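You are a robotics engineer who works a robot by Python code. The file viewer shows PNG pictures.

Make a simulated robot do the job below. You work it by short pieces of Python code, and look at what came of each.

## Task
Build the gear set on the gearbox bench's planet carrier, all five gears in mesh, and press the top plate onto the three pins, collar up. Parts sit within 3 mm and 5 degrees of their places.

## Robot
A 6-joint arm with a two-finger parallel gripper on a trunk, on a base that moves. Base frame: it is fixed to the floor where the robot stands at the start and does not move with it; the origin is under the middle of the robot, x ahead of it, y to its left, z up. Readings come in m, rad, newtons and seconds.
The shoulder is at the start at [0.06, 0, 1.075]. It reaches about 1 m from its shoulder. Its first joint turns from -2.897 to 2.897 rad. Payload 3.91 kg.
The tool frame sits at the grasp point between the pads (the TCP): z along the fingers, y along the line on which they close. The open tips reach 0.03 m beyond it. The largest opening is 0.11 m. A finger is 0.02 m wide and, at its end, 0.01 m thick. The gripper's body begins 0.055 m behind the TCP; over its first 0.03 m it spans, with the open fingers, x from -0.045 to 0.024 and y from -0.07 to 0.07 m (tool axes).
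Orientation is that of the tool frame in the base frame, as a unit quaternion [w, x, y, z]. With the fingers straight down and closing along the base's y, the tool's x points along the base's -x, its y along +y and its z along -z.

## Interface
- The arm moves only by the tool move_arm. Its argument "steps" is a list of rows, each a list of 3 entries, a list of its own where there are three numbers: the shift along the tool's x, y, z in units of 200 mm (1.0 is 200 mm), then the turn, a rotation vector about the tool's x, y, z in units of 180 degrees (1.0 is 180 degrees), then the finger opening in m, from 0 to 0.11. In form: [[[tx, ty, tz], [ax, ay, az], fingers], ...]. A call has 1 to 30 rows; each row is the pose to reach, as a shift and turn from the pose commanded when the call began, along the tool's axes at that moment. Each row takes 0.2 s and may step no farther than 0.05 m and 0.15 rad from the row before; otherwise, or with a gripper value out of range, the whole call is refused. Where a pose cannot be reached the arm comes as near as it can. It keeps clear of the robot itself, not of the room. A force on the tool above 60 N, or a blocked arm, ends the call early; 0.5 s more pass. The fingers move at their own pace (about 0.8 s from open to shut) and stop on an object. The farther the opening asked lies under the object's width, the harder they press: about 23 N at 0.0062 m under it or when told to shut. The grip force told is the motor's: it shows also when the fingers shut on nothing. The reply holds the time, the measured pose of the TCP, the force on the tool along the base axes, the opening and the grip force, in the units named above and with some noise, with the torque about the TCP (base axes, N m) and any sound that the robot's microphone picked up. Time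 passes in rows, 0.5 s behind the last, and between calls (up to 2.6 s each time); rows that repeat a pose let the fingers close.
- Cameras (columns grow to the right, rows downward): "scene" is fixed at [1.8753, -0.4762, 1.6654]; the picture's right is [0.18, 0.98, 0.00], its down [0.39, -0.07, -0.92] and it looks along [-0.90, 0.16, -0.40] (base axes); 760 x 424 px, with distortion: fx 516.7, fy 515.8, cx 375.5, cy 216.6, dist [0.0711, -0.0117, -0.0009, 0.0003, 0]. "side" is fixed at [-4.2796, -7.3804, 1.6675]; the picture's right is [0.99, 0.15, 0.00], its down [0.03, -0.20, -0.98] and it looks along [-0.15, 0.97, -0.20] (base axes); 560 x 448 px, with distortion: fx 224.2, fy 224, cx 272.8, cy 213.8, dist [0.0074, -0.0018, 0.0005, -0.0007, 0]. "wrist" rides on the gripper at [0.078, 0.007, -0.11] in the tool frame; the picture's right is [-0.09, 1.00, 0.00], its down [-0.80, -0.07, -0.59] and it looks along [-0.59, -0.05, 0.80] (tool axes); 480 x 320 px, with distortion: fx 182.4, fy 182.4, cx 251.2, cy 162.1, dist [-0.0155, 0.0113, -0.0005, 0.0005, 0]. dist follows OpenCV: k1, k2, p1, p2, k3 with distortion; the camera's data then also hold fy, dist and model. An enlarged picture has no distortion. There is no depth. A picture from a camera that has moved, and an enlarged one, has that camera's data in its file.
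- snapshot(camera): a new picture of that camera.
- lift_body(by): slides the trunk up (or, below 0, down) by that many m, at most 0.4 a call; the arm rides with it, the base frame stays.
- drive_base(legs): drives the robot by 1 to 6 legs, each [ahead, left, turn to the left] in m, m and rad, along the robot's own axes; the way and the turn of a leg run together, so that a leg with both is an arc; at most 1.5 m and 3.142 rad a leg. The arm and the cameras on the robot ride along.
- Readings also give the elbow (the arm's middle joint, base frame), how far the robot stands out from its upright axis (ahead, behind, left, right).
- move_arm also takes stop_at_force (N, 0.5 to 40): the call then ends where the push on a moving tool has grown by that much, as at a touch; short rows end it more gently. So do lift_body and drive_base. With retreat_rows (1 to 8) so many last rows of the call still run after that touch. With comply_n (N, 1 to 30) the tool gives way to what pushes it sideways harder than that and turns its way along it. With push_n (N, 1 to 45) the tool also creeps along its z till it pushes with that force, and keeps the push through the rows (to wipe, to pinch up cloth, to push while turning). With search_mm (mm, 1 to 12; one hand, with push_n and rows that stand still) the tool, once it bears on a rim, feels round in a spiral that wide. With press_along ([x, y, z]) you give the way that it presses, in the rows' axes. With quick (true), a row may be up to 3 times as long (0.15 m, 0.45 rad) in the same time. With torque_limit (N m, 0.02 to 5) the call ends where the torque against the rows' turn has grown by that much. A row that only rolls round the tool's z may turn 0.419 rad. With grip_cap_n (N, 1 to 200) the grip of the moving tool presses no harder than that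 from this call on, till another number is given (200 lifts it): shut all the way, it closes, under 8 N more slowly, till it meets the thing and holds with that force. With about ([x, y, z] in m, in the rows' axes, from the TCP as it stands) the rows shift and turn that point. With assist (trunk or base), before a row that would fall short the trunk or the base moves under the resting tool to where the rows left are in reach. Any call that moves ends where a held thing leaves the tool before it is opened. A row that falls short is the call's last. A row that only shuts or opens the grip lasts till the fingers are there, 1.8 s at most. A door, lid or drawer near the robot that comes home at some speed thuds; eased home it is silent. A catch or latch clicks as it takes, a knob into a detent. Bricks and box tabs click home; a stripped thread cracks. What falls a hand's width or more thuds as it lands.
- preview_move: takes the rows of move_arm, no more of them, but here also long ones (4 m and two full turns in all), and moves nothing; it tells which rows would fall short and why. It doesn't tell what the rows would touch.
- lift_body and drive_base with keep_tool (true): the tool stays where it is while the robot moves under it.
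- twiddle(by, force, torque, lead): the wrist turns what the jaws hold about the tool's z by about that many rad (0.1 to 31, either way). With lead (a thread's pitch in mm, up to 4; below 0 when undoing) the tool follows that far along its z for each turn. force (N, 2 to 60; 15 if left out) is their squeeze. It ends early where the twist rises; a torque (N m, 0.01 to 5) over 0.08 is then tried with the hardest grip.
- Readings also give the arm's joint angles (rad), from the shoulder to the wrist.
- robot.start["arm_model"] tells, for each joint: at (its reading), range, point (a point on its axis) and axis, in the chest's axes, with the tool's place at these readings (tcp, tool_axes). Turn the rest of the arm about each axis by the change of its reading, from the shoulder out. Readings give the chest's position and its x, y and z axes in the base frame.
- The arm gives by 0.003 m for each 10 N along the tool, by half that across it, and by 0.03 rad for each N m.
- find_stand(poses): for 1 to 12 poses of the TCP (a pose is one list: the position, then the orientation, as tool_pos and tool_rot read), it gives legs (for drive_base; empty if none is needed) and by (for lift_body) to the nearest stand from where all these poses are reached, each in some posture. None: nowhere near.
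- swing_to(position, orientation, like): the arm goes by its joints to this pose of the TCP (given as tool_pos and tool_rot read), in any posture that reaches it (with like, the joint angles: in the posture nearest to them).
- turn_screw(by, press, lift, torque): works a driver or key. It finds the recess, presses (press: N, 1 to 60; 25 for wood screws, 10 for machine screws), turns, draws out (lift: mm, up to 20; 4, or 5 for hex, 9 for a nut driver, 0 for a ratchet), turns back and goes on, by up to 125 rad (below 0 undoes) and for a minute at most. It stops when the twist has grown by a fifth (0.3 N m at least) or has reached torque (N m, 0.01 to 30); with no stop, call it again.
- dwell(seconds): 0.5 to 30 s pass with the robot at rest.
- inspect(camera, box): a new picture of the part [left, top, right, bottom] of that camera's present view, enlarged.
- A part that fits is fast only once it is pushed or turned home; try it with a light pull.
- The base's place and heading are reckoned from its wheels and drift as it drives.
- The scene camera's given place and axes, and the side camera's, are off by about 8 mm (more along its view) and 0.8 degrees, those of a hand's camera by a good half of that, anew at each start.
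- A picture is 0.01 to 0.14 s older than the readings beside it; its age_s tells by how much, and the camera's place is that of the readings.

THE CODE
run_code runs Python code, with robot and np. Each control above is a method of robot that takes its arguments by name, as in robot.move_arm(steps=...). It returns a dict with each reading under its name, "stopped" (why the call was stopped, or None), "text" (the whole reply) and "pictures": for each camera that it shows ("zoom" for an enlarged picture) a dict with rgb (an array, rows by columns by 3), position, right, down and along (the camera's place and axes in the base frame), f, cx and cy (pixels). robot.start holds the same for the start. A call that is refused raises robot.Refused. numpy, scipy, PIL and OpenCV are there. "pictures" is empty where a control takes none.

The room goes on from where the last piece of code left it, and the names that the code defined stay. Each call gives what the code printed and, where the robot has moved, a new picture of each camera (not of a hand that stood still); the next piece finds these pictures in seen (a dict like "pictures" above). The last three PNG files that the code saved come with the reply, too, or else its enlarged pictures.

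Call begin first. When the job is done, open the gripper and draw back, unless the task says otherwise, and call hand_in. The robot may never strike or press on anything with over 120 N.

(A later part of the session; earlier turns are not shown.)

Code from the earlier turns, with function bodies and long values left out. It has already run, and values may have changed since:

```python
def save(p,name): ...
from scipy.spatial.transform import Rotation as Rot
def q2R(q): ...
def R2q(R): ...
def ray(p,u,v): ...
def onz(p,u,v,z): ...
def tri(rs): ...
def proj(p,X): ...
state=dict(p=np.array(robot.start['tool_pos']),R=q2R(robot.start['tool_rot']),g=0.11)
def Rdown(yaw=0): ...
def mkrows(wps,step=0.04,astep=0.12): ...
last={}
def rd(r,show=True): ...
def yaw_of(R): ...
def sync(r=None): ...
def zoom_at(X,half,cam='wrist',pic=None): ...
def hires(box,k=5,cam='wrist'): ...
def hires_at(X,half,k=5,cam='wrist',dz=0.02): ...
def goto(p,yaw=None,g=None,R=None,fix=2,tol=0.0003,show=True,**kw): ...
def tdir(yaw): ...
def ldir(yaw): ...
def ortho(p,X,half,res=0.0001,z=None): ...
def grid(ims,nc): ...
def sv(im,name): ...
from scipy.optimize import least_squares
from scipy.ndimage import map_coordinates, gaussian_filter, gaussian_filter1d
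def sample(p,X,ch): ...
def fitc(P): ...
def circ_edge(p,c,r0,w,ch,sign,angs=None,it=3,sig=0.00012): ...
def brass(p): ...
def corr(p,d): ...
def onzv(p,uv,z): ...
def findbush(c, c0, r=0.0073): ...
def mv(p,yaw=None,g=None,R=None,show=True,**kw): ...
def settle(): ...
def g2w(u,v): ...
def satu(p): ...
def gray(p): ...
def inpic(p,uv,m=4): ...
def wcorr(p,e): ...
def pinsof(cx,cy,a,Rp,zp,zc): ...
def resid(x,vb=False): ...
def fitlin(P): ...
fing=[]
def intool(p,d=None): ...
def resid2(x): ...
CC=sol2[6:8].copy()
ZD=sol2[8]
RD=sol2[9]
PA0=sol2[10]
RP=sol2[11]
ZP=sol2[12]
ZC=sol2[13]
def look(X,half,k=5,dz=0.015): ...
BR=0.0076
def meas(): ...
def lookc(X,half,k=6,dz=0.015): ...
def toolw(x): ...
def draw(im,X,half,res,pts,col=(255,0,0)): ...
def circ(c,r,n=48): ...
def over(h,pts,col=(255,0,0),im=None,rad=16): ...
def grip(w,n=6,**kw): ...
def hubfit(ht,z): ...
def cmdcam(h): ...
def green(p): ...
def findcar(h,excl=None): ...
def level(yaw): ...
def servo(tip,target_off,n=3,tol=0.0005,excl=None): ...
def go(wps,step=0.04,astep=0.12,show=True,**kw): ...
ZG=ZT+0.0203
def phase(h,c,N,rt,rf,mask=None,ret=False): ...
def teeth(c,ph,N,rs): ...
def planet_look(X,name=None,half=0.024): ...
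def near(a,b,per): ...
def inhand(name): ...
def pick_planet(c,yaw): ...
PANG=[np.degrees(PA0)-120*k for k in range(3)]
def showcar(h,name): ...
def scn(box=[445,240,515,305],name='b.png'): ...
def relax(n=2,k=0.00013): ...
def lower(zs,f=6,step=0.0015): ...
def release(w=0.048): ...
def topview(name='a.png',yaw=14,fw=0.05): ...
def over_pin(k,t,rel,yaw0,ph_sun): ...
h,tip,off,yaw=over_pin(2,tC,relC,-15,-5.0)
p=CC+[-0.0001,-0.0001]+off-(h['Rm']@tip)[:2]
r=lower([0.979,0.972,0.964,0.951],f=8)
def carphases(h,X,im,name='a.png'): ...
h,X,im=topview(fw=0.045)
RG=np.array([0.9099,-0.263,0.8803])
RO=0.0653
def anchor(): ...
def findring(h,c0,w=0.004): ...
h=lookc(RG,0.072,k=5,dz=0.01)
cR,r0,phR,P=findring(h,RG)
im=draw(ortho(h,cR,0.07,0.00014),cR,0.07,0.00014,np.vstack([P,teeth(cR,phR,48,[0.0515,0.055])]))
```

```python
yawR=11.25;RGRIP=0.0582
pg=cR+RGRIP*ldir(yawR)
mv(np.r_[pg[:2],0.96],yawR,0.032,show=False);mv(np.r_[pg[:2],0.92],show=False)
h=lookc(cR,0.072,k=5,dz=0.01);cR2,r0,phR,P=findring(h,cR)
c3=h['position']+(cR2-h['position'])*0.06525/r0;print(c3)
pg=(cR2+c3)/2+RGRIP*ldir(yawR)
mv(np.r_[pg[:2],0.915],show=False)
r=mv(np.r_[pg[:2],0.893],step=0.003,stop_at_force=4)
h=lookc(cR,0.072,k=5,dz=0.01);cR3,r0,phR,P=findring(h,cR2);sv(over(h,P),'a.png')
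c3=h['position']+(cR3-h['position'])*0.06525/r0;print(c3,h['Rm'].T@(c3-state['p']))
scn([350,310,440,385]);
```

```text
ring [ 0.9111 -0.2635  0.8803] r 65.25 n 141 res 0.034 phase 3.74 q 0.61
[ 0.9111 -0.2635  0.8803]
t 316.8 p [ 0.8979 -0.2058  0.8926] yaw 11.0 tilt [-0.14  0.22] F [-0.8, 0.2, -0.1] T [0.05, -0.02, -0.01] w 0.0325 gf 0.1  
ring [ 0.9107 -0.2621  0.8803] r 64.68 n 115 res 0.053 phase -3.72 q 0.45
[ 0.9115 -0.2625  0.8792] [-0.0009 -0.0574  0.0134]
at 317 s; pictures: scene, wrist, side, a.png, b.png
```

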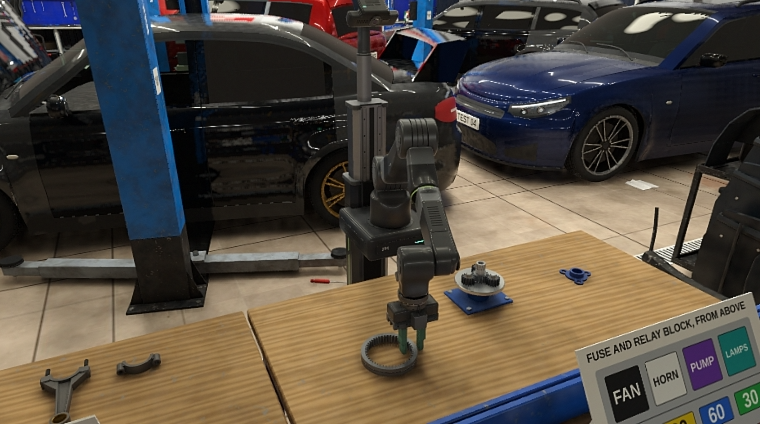

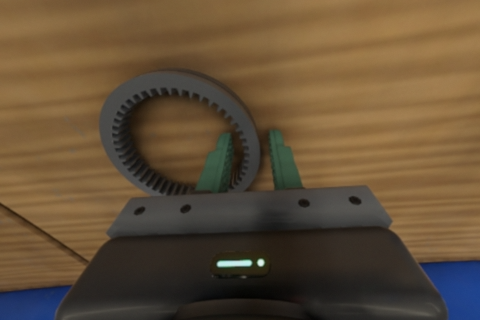

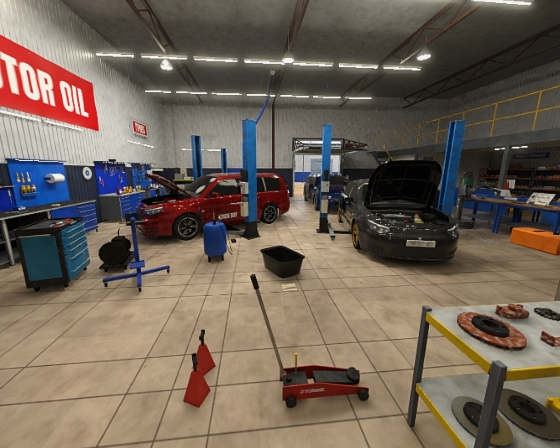

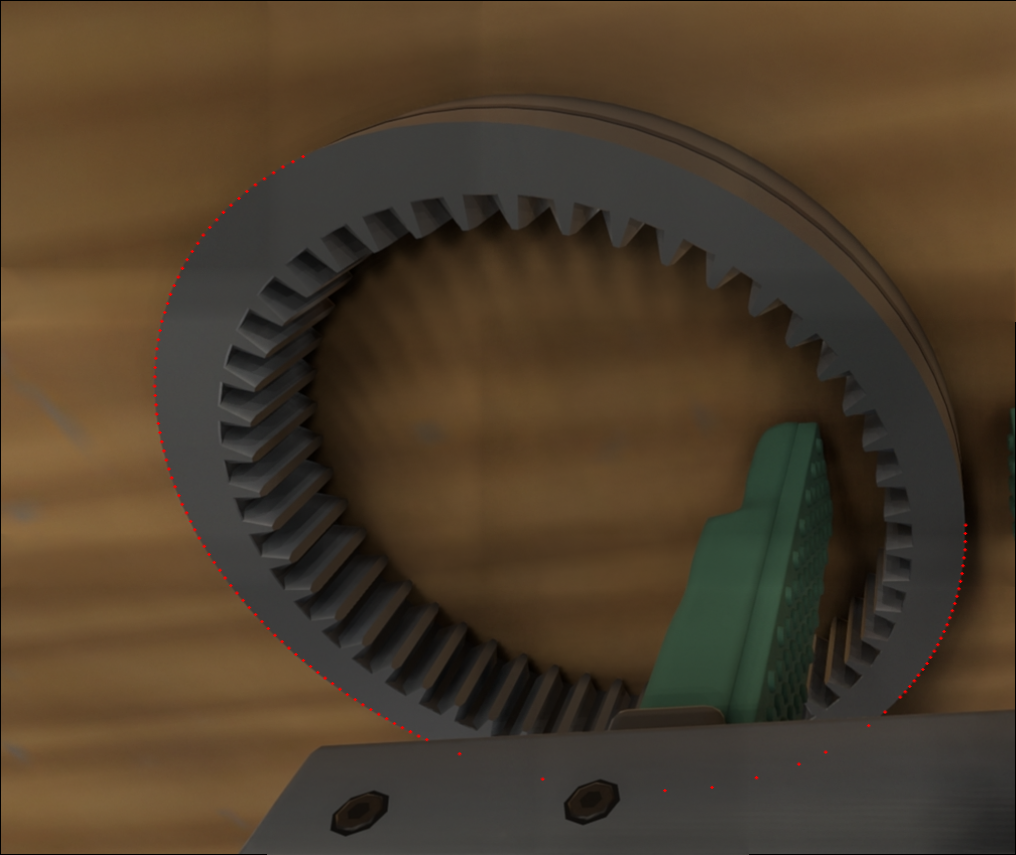

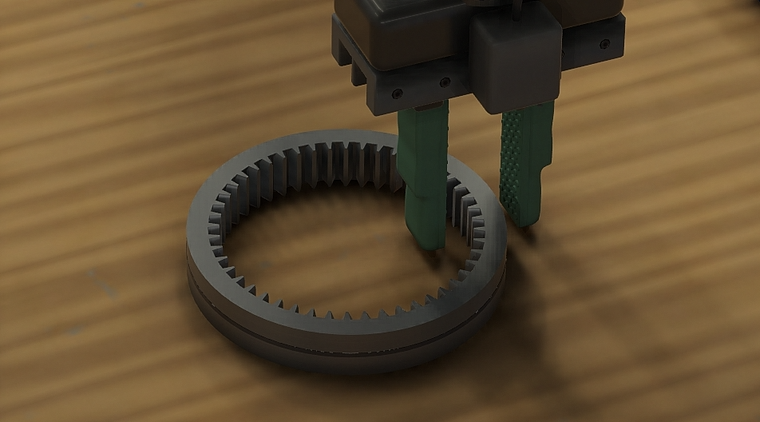

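```python
def bodymask(h):
    """1 where the gripper hides the view"""
    H,Wd=h['rgb'].shape[:2];yy,xx=np.mgrid[:H,:Wd]
    x=(xx-h['cx'])/h['f'];y=(yy-h['cy'])/h['f']
    f0=fing[0];xa,ya=(0-f0['cx'])/f0['f'],(407-f0['cy'])/f0['f'];xb,yb=(952-f0['cx'])/f0['f'],(357-f0['cy'])/f0['f']
    return np.maximum((y>ya+(x-xa)*(yb-ya)/(xb-xa)-0.03).astype(float),green(h))
def ring3d(h,c0,n0=None,R=0.06525,ch=None,w=0.004,sign=1):
    c=np.array(c0,float);t=np.zeros(2) if n0 is None else np.array(n0,float)
    ch=satu(h) if ch is None else ch;bm=bodymask(h)
    an=np.linspace(0,2*np.pi,240,endpoint=False);U0=np.c_[np.cos(an),np.sin(an),0*an]
    Rt=lambda t:Rot.from_rotvec([t[0],t[1],0]).as_matrix()
    for it in range(4):
        U=U0@Rt(t).T;rs=np.arange(R-w,R+w,0.00003)
        X=c+U[:,None,:]*rs[None,:,None]
        ok=(sample(h,X,bm).max(1)<0.1)&inpic(h,proj(h,X[:,-1]))&inpic(h,proj(h,X[:,0]))
        v=gaussian_filter1d(sample(h,X[ok],ch),5,axis=1,order=1,mode='nearest')*sign
        P=X[ok][np.arange(ok.sum()),v.argmax(1)];D=P-h['position']
        def f(x):
            n=Rt(x[3:])[:,2];s=((x[:3]-h['position'])@n)/(D@n);Q=h['position']+D*s[:,None]
            return np.linalg.norm(Q-x[:3],axis=1)-R
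        s=least_squares(f,np.r_[c,t],loss='cauchy',f_scale=0.00008,x_scale=[.001]*3+[.01]*2);c=s.x[:3];t=s.x[3:];w=max(0.0005,w/2.5)
    n=Rt(t)[:,2]
    print('circle',c,'normal tilt deg',np.degrees(n[:2]).round(2),'n',len(P),'res',round(np.median(np.abs(s.fun))*1000,3),'in tool',h['Rm'].T@(c-h['pc']))
    return c,t,n,P
c,t,n,P=ring3d(h,c3)
mv(state['p']+0.0008*tdir(yawR)+0.0006*ldir(yawR)+[0,0,-0.0015],step=0.001,stop_at_force=4)
grip(0.019,3);grip(0.0,6)
h0=lookc(c,0.072,k=5,dz=0.01);c,t,n,P=ring3d(h0,c)
r=mv(state['p']+[0,0,0.012],step=0.002)
rd(robot.dwell(seconds=1))
h=lookc(c+[0,0,0.008],0.075,k=5,dz=0.015);c1,t1,n1,P=ring3d(h,c+[0,0,0.009],w=0.007);sv(over(h,P),'a.png')
scn([350,310,440,385]);
```

```text
circle [ 0.9116 -0.2626  0.8793] normal tilt deg [ 0.13 -0.15] n 168 res 0.024 in tool [-0.001  -0.0575  0.0133]
t 317.8 p [ 0.8993 -0.2066  0.8928] yaw 11.0 tilt [-0.14  0.22] F [0.4, -0.2, -0.1] T [0.03, -0.02, -0.01] w 0.0325 gf 0.0  
t 318.8 p [ 0.8988 -0.2051  0.8923] yaw 11.0 tilt [-0.26  0.32] F [-1.1, -0.1, -0.7] T [0.01, -0.01, 0.01] w 0.0194 gf 0.1  
t 320.6 p [ 0.8989 -0.2055  0.8922] yaw 10.9 tilt [-0.25  0.21] F [0.7, 0.2, 0.6] T [-0.07, 0.03, -0.02] w 0.0137 gf 22.8  
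circle [ 0.9116 -0.2628  0.879 ] normal tilt deg [ 0.11 -0.13] n 146 res 0.019 in tool [-0.0001 -0.0583  0.0122]
t 322.8 p [ 0.9    -0.2061  0.9063] yaw 11.1 tilt [-0.41  0.65] F [-0.2, -0.5, -6.2] T [0.39, 0.08, 0.04] w 0.0138 gf 23.4  
t 323.8 p [ 0.9002 -0.206   0.9058] yaw 11.1 tilt [-0.25  0.21] F [-0.9, 0.3, -7.1] T [0.36, 0.06, 0.01] w 0.0138 gf 22.6  
circle [ 0.912  -0.2629  0.8898] normal tilt deg [ 0.14 -1.05] n 148 res 0.018 in tool [-0.0003 -0.0585  0.0134]
at 324 s; pictures: scene, wrist, side, a.png, b.png
```

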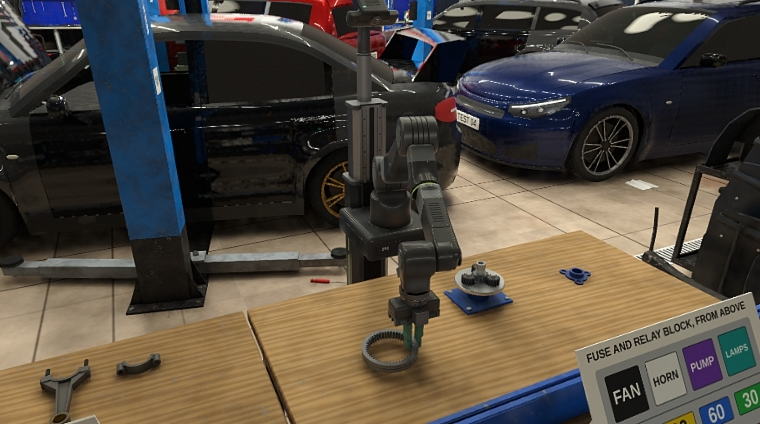

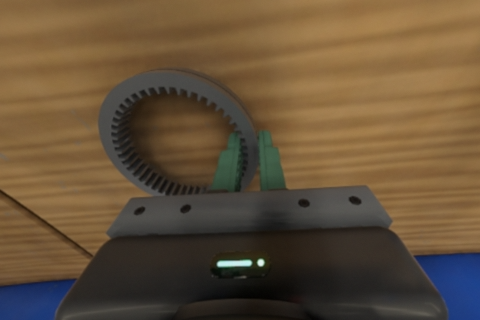

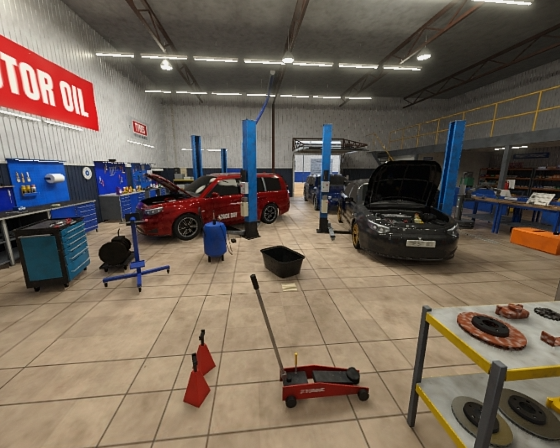

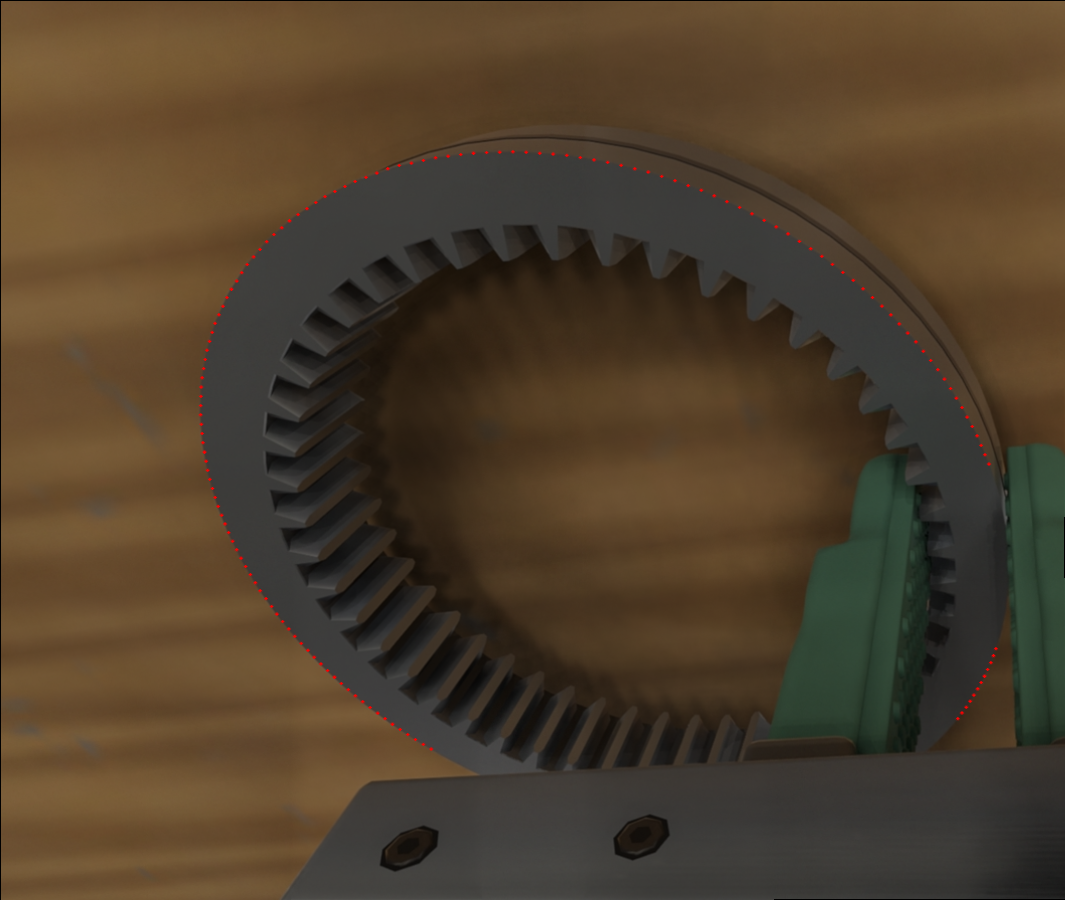

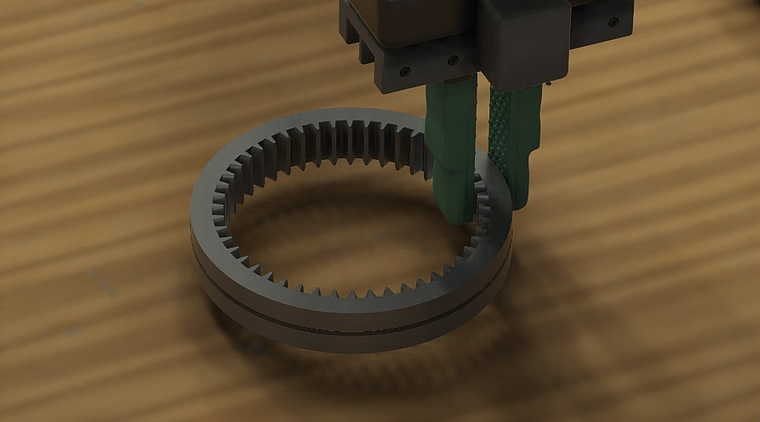

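```python
rd(robot.dwell(seconds=8))
h=lookc(c1,0.075,k=5,dz=0.015);c2,t2,n2,P=ring3d(h,c1,t1,w=0.004)
print('n in tool',np.degrees(h['Rm'].T@n2), 'before',np.degrees(h0['Rm'].T@n))
sv(over(h,P),'a.png')
```

```text
t 332.3 p [ 0.9006 -0.2046  0.9051] yaw 11.1 tilt [-0.25  0.21] F [0.1, -0.3, -6.0] T [0.36, 0.08, 0.02] w 0.0138 gf 23.4  
circle [ 0.912  -0.2629  0.8897] normal tilt deg [ 0.12 -1.09] n 148 res 0.019 in tool [-0.0004 -0.0585  0.0135]
n in tool [  0.2365  -0.7546 -57.2903] before [  0.1505   0.134  -57.2954]
at 333 s; pictures: scene, wrist, side, a.png
```

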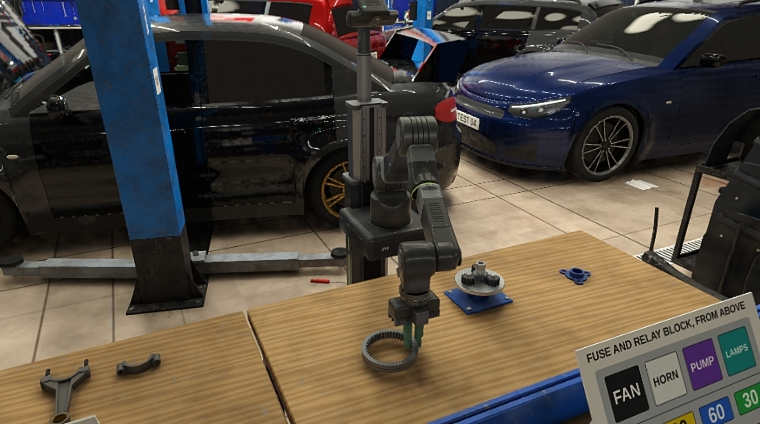

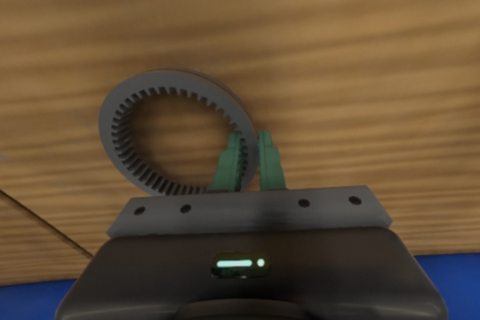

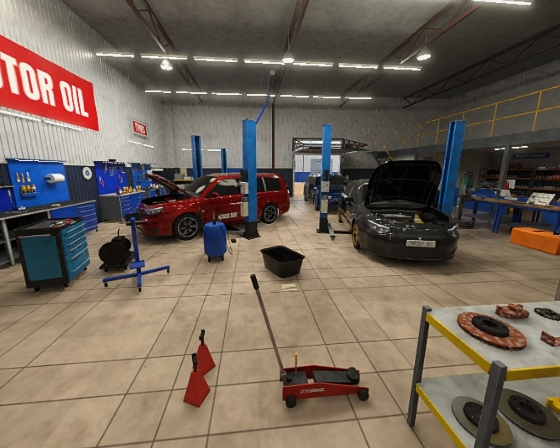

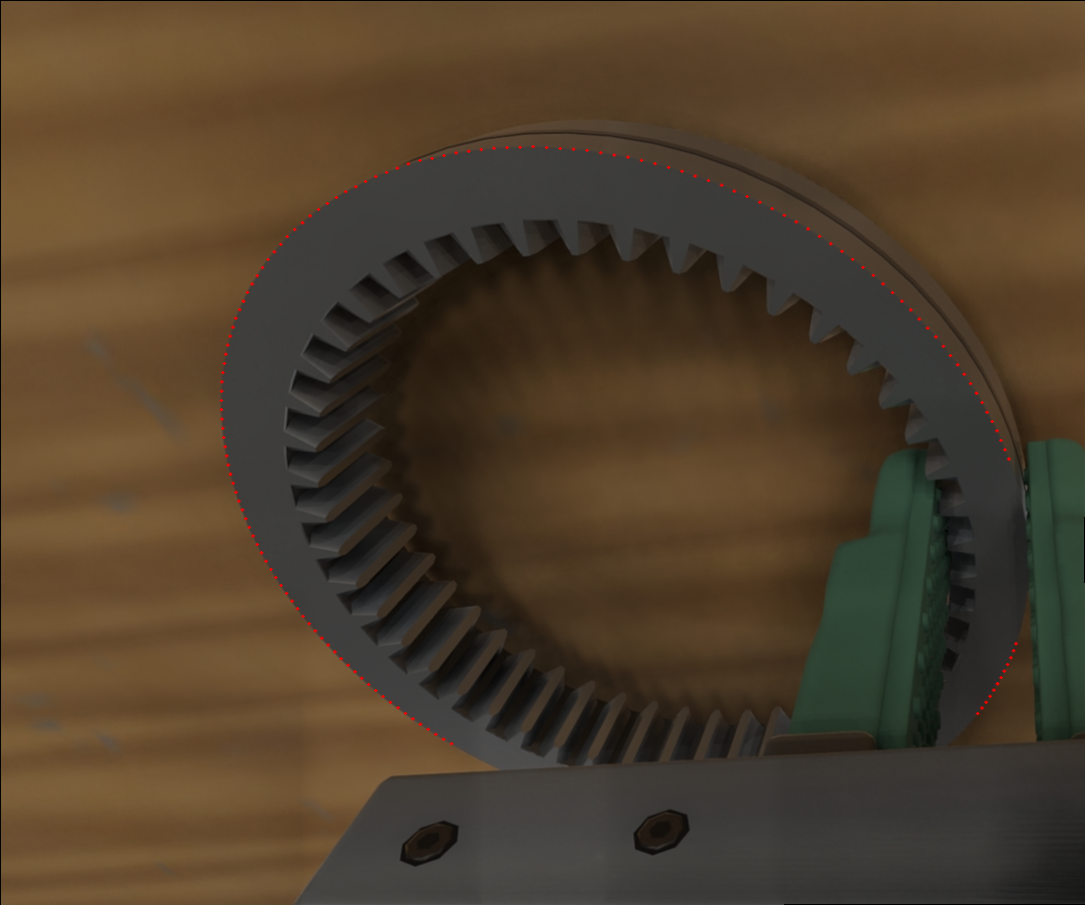

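```python
mv(np.r_[state['p'][:2],0.95],step=0.005,show=False);mv(np.r_[state['p'][:2],1.025],step=0.008)
ringT=np.array([-0.0004,-0.0585,0.0135]);ringN=h['Rm'].T@n2
def ring_inhand(name=None,ch=None):
    global ringT,ringN
    Rm=q2R(last['r']['tool_rot']);c=state['p']+Rm@ringT;n=Rm@ringN
    h=lookc(c,0.075,k=5,dz=0.01);c,t,n,P=ring3d(h,c,[-n[1],n[0]],w=0.003)
    ringT=h['Rm'].T@(c-h['pc']);ringN=h['Rm'].T@n
    # tooth phase in the ring's plane
    Rt=Rot.from_rotvec([t[0],t[1],0]).as_matrix();q=dict(h);q['position']=c+Rt.T@(h['position']-c)
    for k in ['right','down','along']: q[k]=Rt.T@h[k]
    bm=bodymask(h)
    ph,qq=phase(q,c,48,[0.0556,0.0551,0.0546],0.0583,mask=lambda Y:(sample(q,Y,bm)<0.1)&inpic(q,proj(q,Y)))
    print('phase',round(ph,2),'q',round(qq,2),'yaw',round(yaw_of(h['Rm']),2))
    if name: sv(over(q,teeth(c,ph,48,[0.0515,0.055]),(0,255,0),over(h,P)),name)
    return h,c,n,ph
h,c,n,ph=ring_inhand('a.png')
def Rlevel(yaw):
    R=Rdown(yaw);n=R@ringN
    return Rot.from_rotvec(np.cross(n,[0,0,1.])).as_matrix()@R
yawI=near(yaw_of(h['Rm'])+(-0.2-ph),14.9,7.5);print(yawI)
RI=Rlevel(yawI)
pI=np.r_[CC,0]-RI@ringT
mv(np.r_[pI[:2],1.025],R=RI,step=0.008,astep=0.02)
anchor()
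h=lookc(np.r_[CC,0.96],0.085,k=5,dz=0.04)
im=over(h,np.vstack([circ(q,0.0058,16) for q in pinsof(*CC,PA0,RP,ZP,ZC)[1:]]+[circ(np.r_[CC,0.971],0.0124,24),circ(np.r_[CC,ZD],RD)]),(0,255,0));sv(im,'b.png')
```

```text
t 337.7 p [ 0.9007 -0.2062  1.0264] yaw 11.1 tilt [-0.25  0.21] F [0.2, -0.2, -6.4] T [0.37, 0.09, -0.01] w 0.0138 gf 23.3  
circle [ 0.912  -0.263   1.0109] normal tilt deg [ 0.15 -1.  ] n 148 res 0.021 in tool [-0.0004 -0.0586  0.0138]
phase -3.57 q 0.6 yaw 11.05
14.422152420237465
t 348.8 p [0.6903 0.086  1.0272] yaw 14.2 tilt [-0.43 -0.28] F [0.0, 0.4, -6.6] T [0.38, 0.08, 0.0] w 0.0138 gf 22.8  
anchor [-1.1 -0.3  2.3]
at 350 s; pictures: scene, wrist, side, a.png, b.png
```

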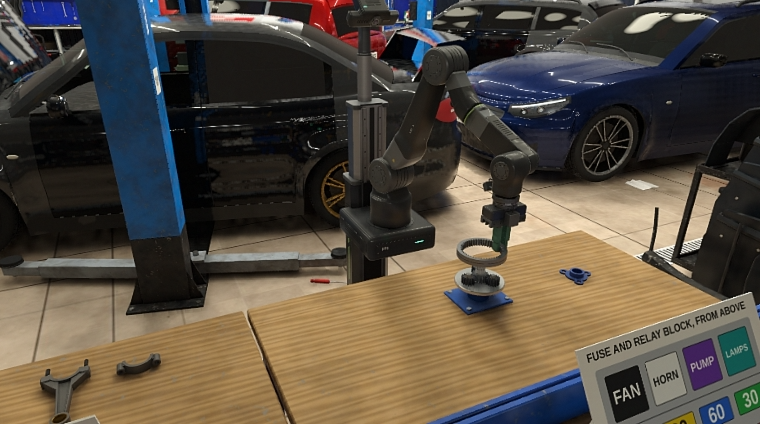

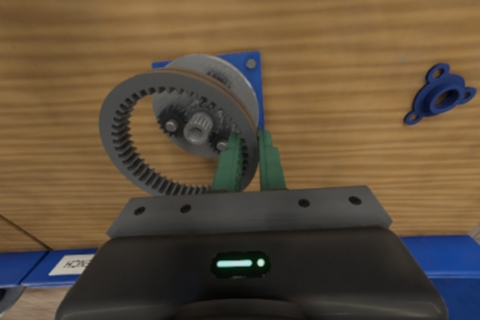

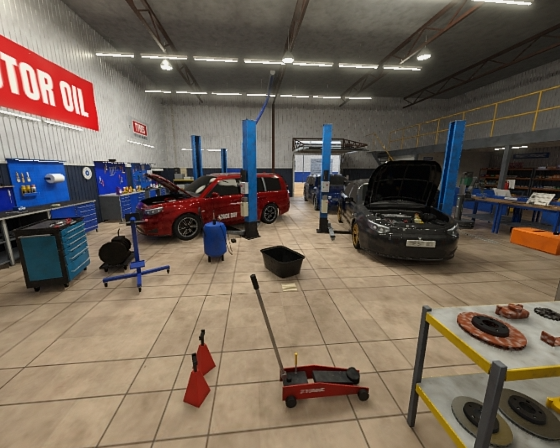

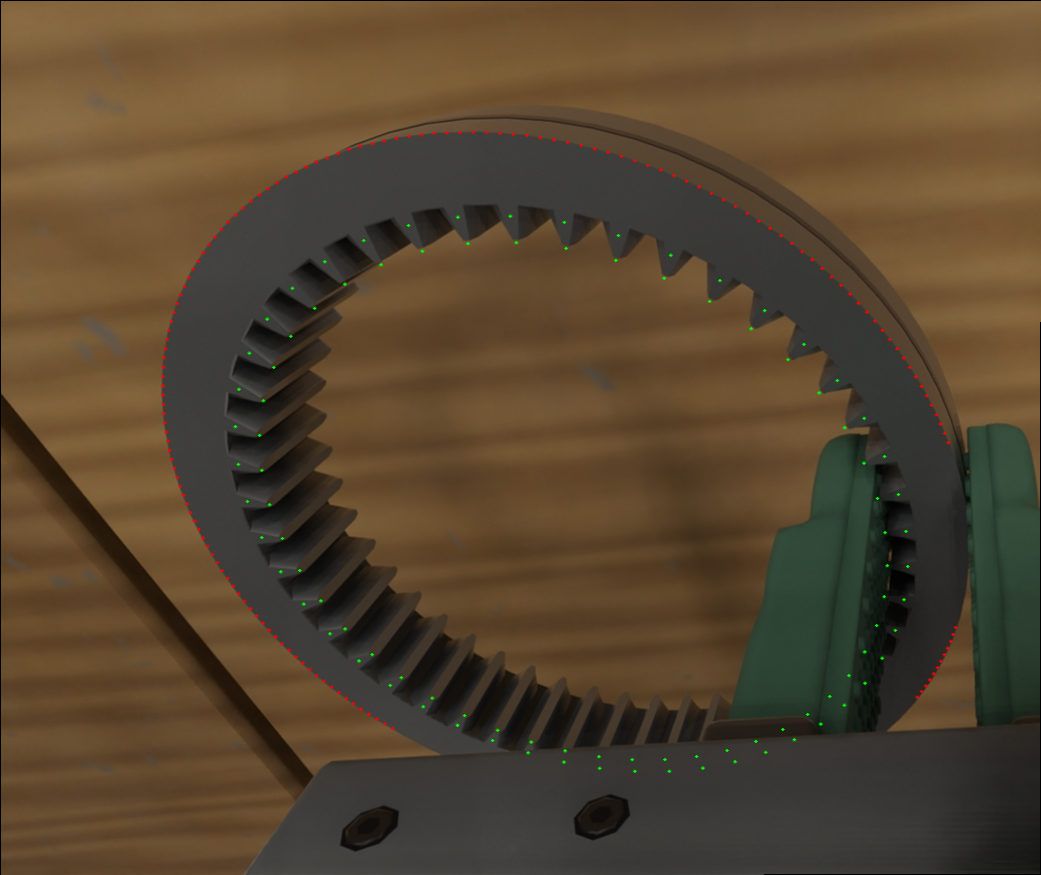

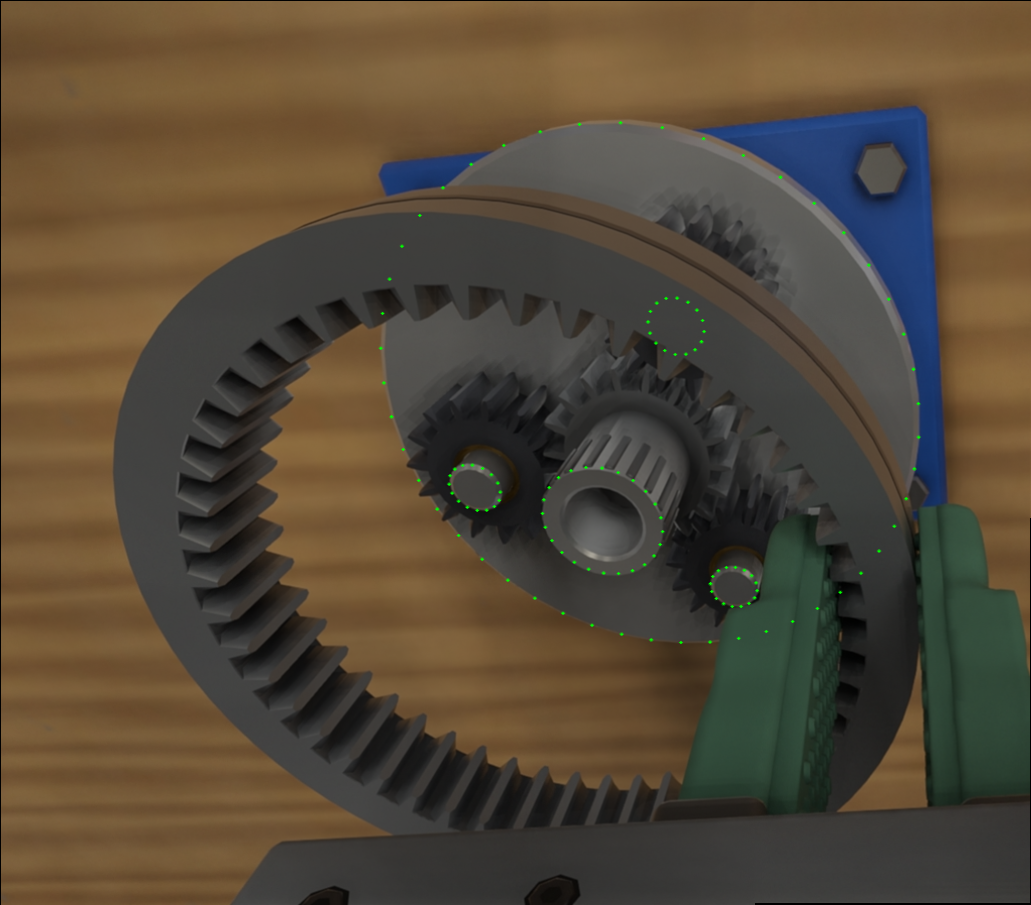

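```python
pI=np.r_[CC,0]-RI@ringT
mv(np.r_[pI[:2],1.0],step=0.005,show=False);mv(np.r_[pI[:2],0.9775],step=0.004,stop_at_force=4)
def fitpins(h,use=(0,1,2),hub=True,name=None):
    g=gray(h);bm=bodymask(h);d=np.zeros(3)
    feats=[(pinsof(*CC,PA0,RP,ZP-0.0008,ZC)[1+k],0.0058) for k in use]+([(np.r_[CC,0.9708],0.0124)] if hub else [])
    w=0.002
    for it in range(3):
        obs_=[]
        for c,r in feats:
            dv=c-h['position'];a0=np.arctan2(dv[1],dv[0]);an=a0+np.radians(np.linspace(-85,85,30));U=np.c_[np.cos(an),np.sin(an),0*an]
            rs=np.arange(r-w,r+w,0.00003);X=c+d+U[:,None,:]*rs[None,:,None]
            ok=sample(h,X,bm).max(1)<0.1
            v=-gaussian_filter1d(sample(h,X,g),4,axis=1,order=1,mode='nearest');P=X[np.arange(len(an)),v.argmax(1)]
            ok&=v.max(1)>0.3*np.median(v.max(1))
            obs_.append(P[ok])
        def f(x):
            out=[]
            for (c,r),P in zip(feats,obs_):
                D=P-h['position'];Q=h['position']+D*((c[2]+x[2]-h['position'][2])/D[:,2])[:,None]
                out.append(np.linalg.norm(Q-c-x,axis=1)-r)
            return np.concatenate(out)
        s=least_squares(f,d,loss='cauchy',f_scale=0.0001,x_scale=0.001);d=s.x;w=max(0.0006,w/2)
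    print('carrier shift',(d*1000).round(2),'res',round(np.median(np.abs(s.fun))*1000,3),len(s.fun))
    if name:
        im=over(h,np.vstack([circ(c+d,r,20) for c,r in feats]),(0,255,0));sv(over(h,np.vstack(obs_),im=im,rad=10),name)
    return d
h,c,n,ph=ring_inhand('a.png')
d=fitpins(h,name='c.png')
print('ring bottom centre minus carrier',((c-0.0203*n-np.r_[CC,ZG]-d)*1000).round(2))
scn([440,235,520,305]);
```

```text
t 353.0 p [0.6914 0.0865 0.977 ] yaw 14.2 tilt [-0.43 -0.28] F [-0.2, 0.7, -6.6] T [0.37, 0.11, -0.03] w 0.0138 gf 23.0  
circle [0.7063 0.0296 0.9639] normal tilt deg [ 0.21 -0.42] n 148 res 0.022 in tool [-0.0004 -0.0586  0.014 ]
phase -0.42 q 0.62 yaw 14.3
carrier shift [-0.85  0.33  0.05] res 0.059 100
ring bottom centre minus carrier [ 0.62 -0.12  3.53]
at 354 s; pictures: scene, wrist, side, a.png, c.png, b.png
```

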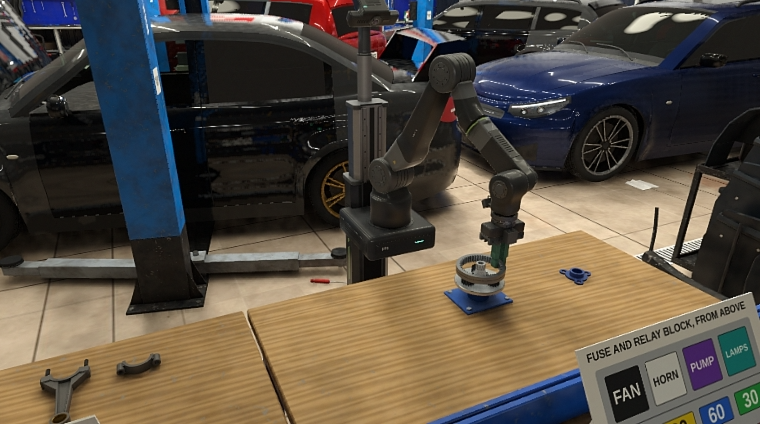

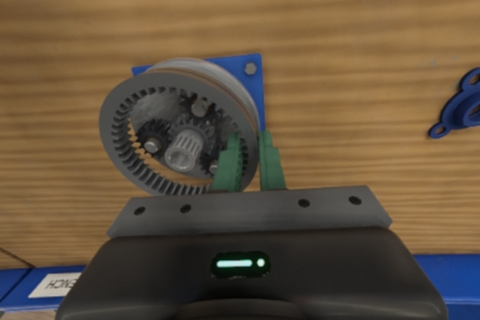

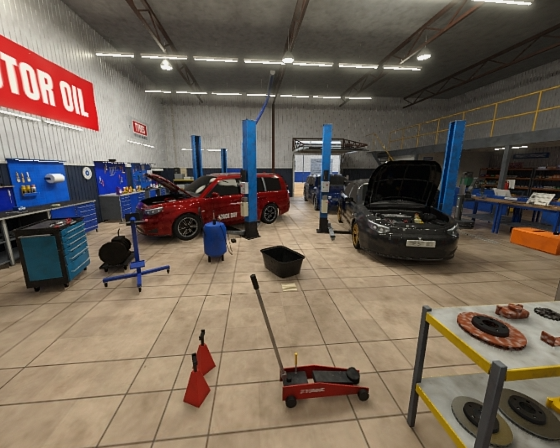

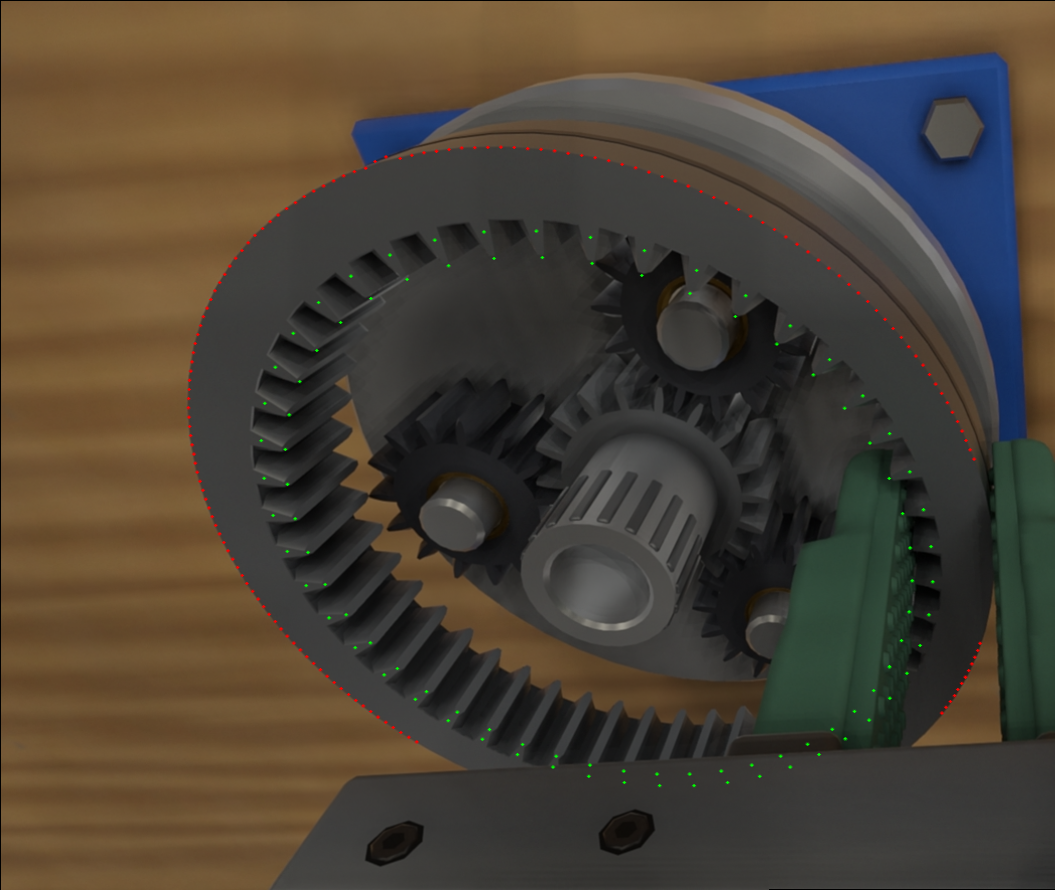

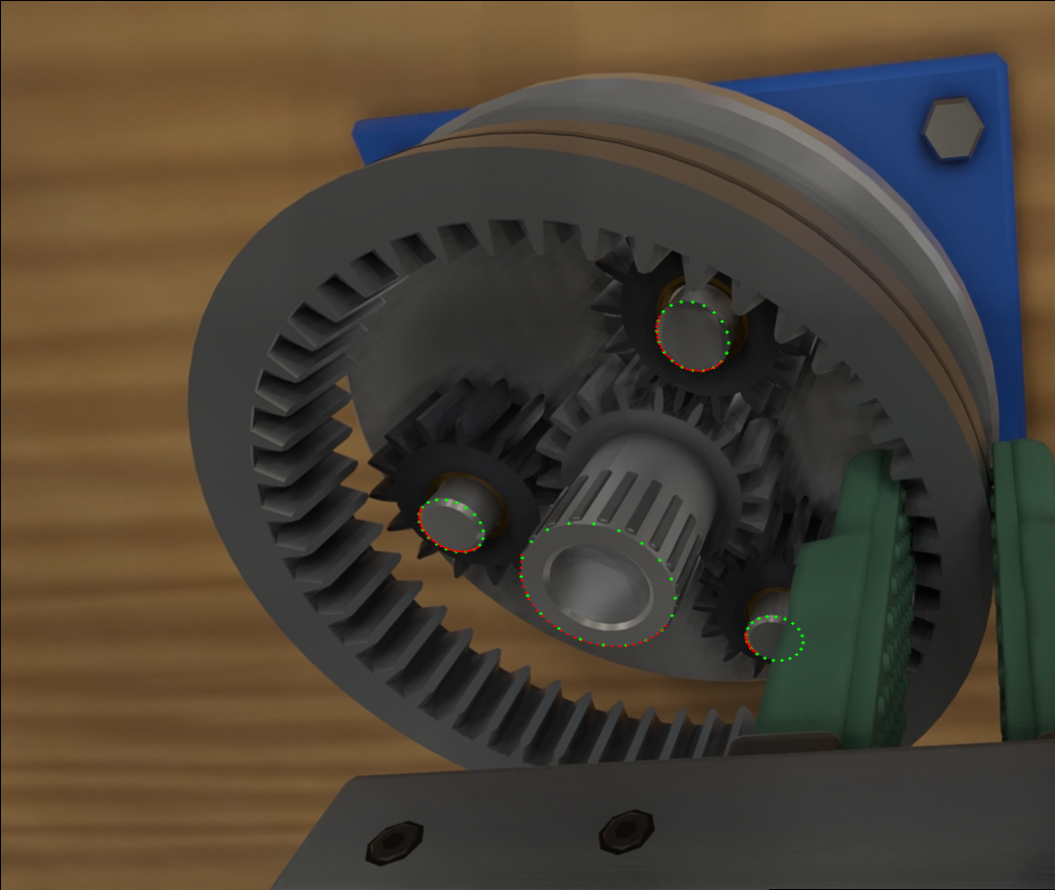

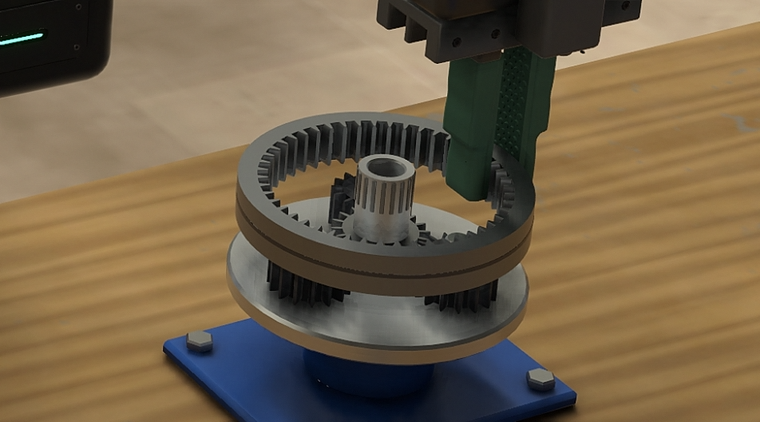

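```python
mv(state['p']+[-0.0004,0.0001,-0.001],show=False)
r=lower([0.971,0.966,0.960,0.950],f=5,step=0.001)
h,c,n,ph=ring_inhand()
d=fitpins(h,use=(1,2),name='a.png')
print('ring bottom centre minus carrier',((c-0.0203*n-np.r_[CC,ZG]-d)*1000).round(2))
scn([440,235,520,305]);
```

```text
t 355.4 p [0.6911 0.0868 0.9718] yaw 14.2 tilt [-0.43 -0.28] F [-0.1, -0.5, -6.9] T [0.35, 0.1, 0.0] w 0.0138 gf 23.3  
  F [ 0.1 -0.5 -5.9]
t 357.5 p [0.6913 0.0869 0.9672] yaw 14.5 tilt [-0.27 -0.61] F [1.5, -1.0, -6.0] T [0.33, 0.07, 0.05] w 0.0138 gf 22.4  
  F [ 0.7 -0.3 -6.8]
t 359.7 p [0.6903 0.0875 0.9604] yaw 14.5 tilt [-0.28 -0.5 ] F [0.6, -0.9, -6.3] T [0.34, 0.09, 0.06] w 0.0138 gf 23.0  
  F [ 0.9 -0.8 -7. ]
t 363.1 p [0.6902 0.0868 0.9533] yaw 14.5 tilt [-0.27 -0.61] F [0.3, -0.3, -6.5] T [0.32, 0.06, 0.05] w 0.0138 gf 23.3 STOP stopped in row 10: the force on the tool changed by as much as was asked; the commanded pose now lies on the row's line, as far along as the tool got
circle [0.706  0.0298 0.9401] normal tilt deg [ 0.03 -0.08] n 148 res 0.022 in tool [-0.0005 -0.0585  0.0136]
phase -0.38 q 0.53 yaw 14.37
carrier shift [-0.14 -0.01  0.69] res 0.06 74
ring bottom centre minus carrier [ -0.28   0.3  -20.9 ]
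at 364 s; pictures: scene, wrist, side, a.png, b.png
```

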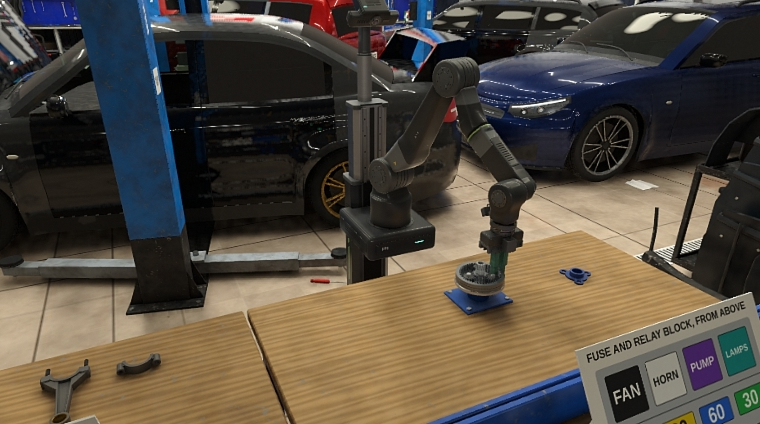

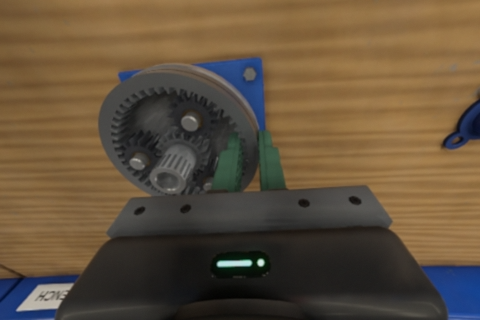

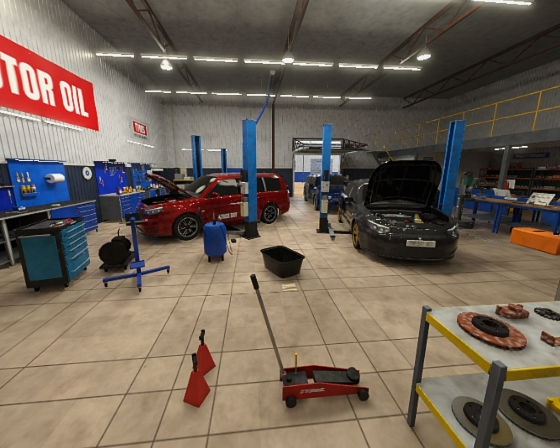

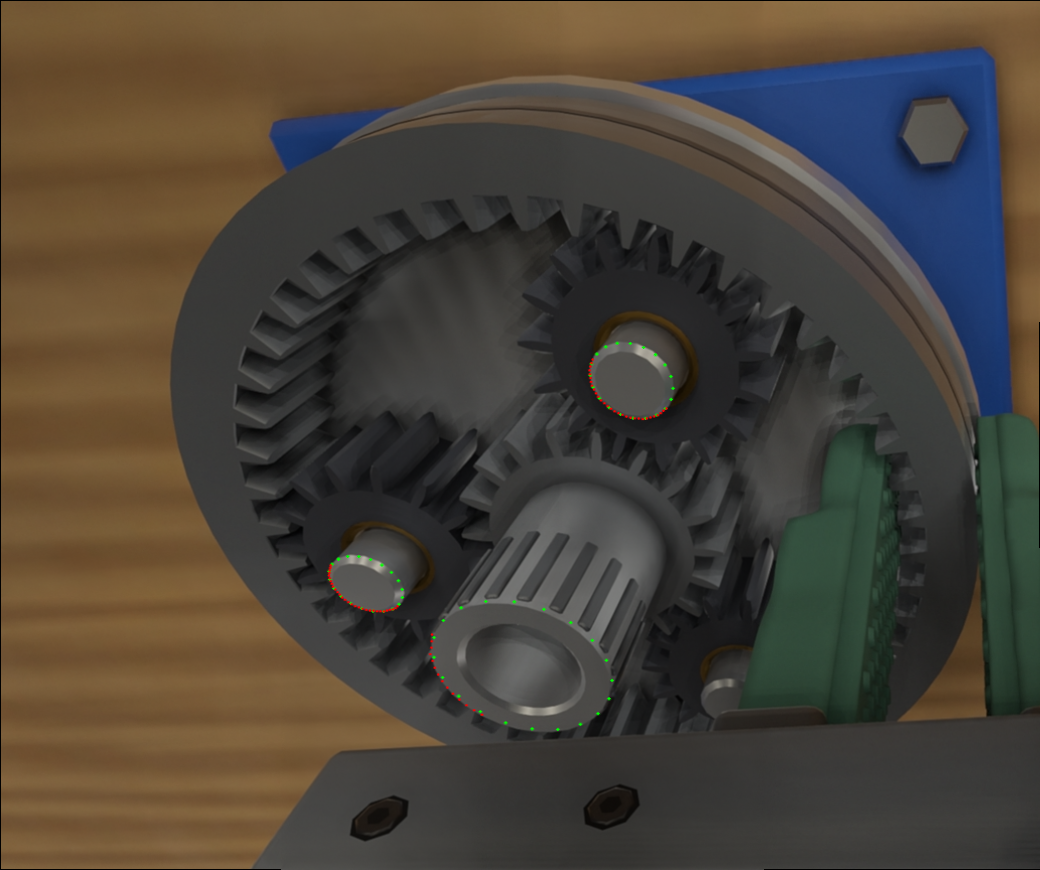

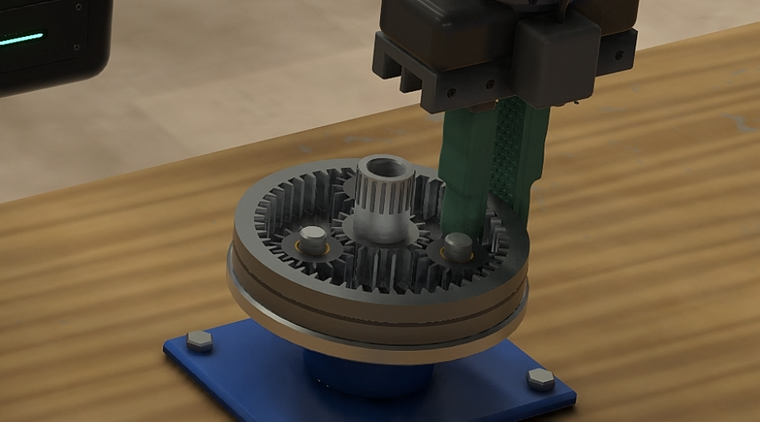

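```python
grip(0.023,4);r=mv(state['p']+[0,0,0.03],step=0.005,stop_at_force=5);mv(np.r_[state['p'][:2],1.025],14,show=False)
mv(np.r_[CC,1.025]+0.05*tdir(14),14,g=0.09,show=False)
h=lookc(np.r_[CC,0.935],0.074,k=5)
d=fitpins(h)
c,t,n,P=ring3d(h,np.r_[CC,ZG]+d,w=0.0015)
X=np.r_[CC,ZG]+d;sv(ortho(h,X,0.07,0.00012),'a.png');scn([440,235,520,305]);
```

```text
t 365.0 p [0.6907 0.0865 0.9529] yaw 14.5 tilt [-0.4  -0.51] F [-0.2, -1.0, 0.1] T [-0.03, -0.01, -0.04] w 0.023 gf 0.2  
t 366.6 p [0.6926 0.0856 0.9831] yaw 14.5 tilt [-0.28 -0.5 ] F [0.3, -0.4, -0.3] T [-0.03, 0.0, -0.01] w 0.023 gf 0.0  
carrier shift [-1.07 -0.29  3.79] res 0.032 120
circle [0.7046 0.0297 0.9428] normal tilt deg [-1.    0.05] n 184 res 0.02 in tool [0.0515 0.0002 0.0824]
at 369 s; pictures: scene, wrist, side, a.png, b.png
```

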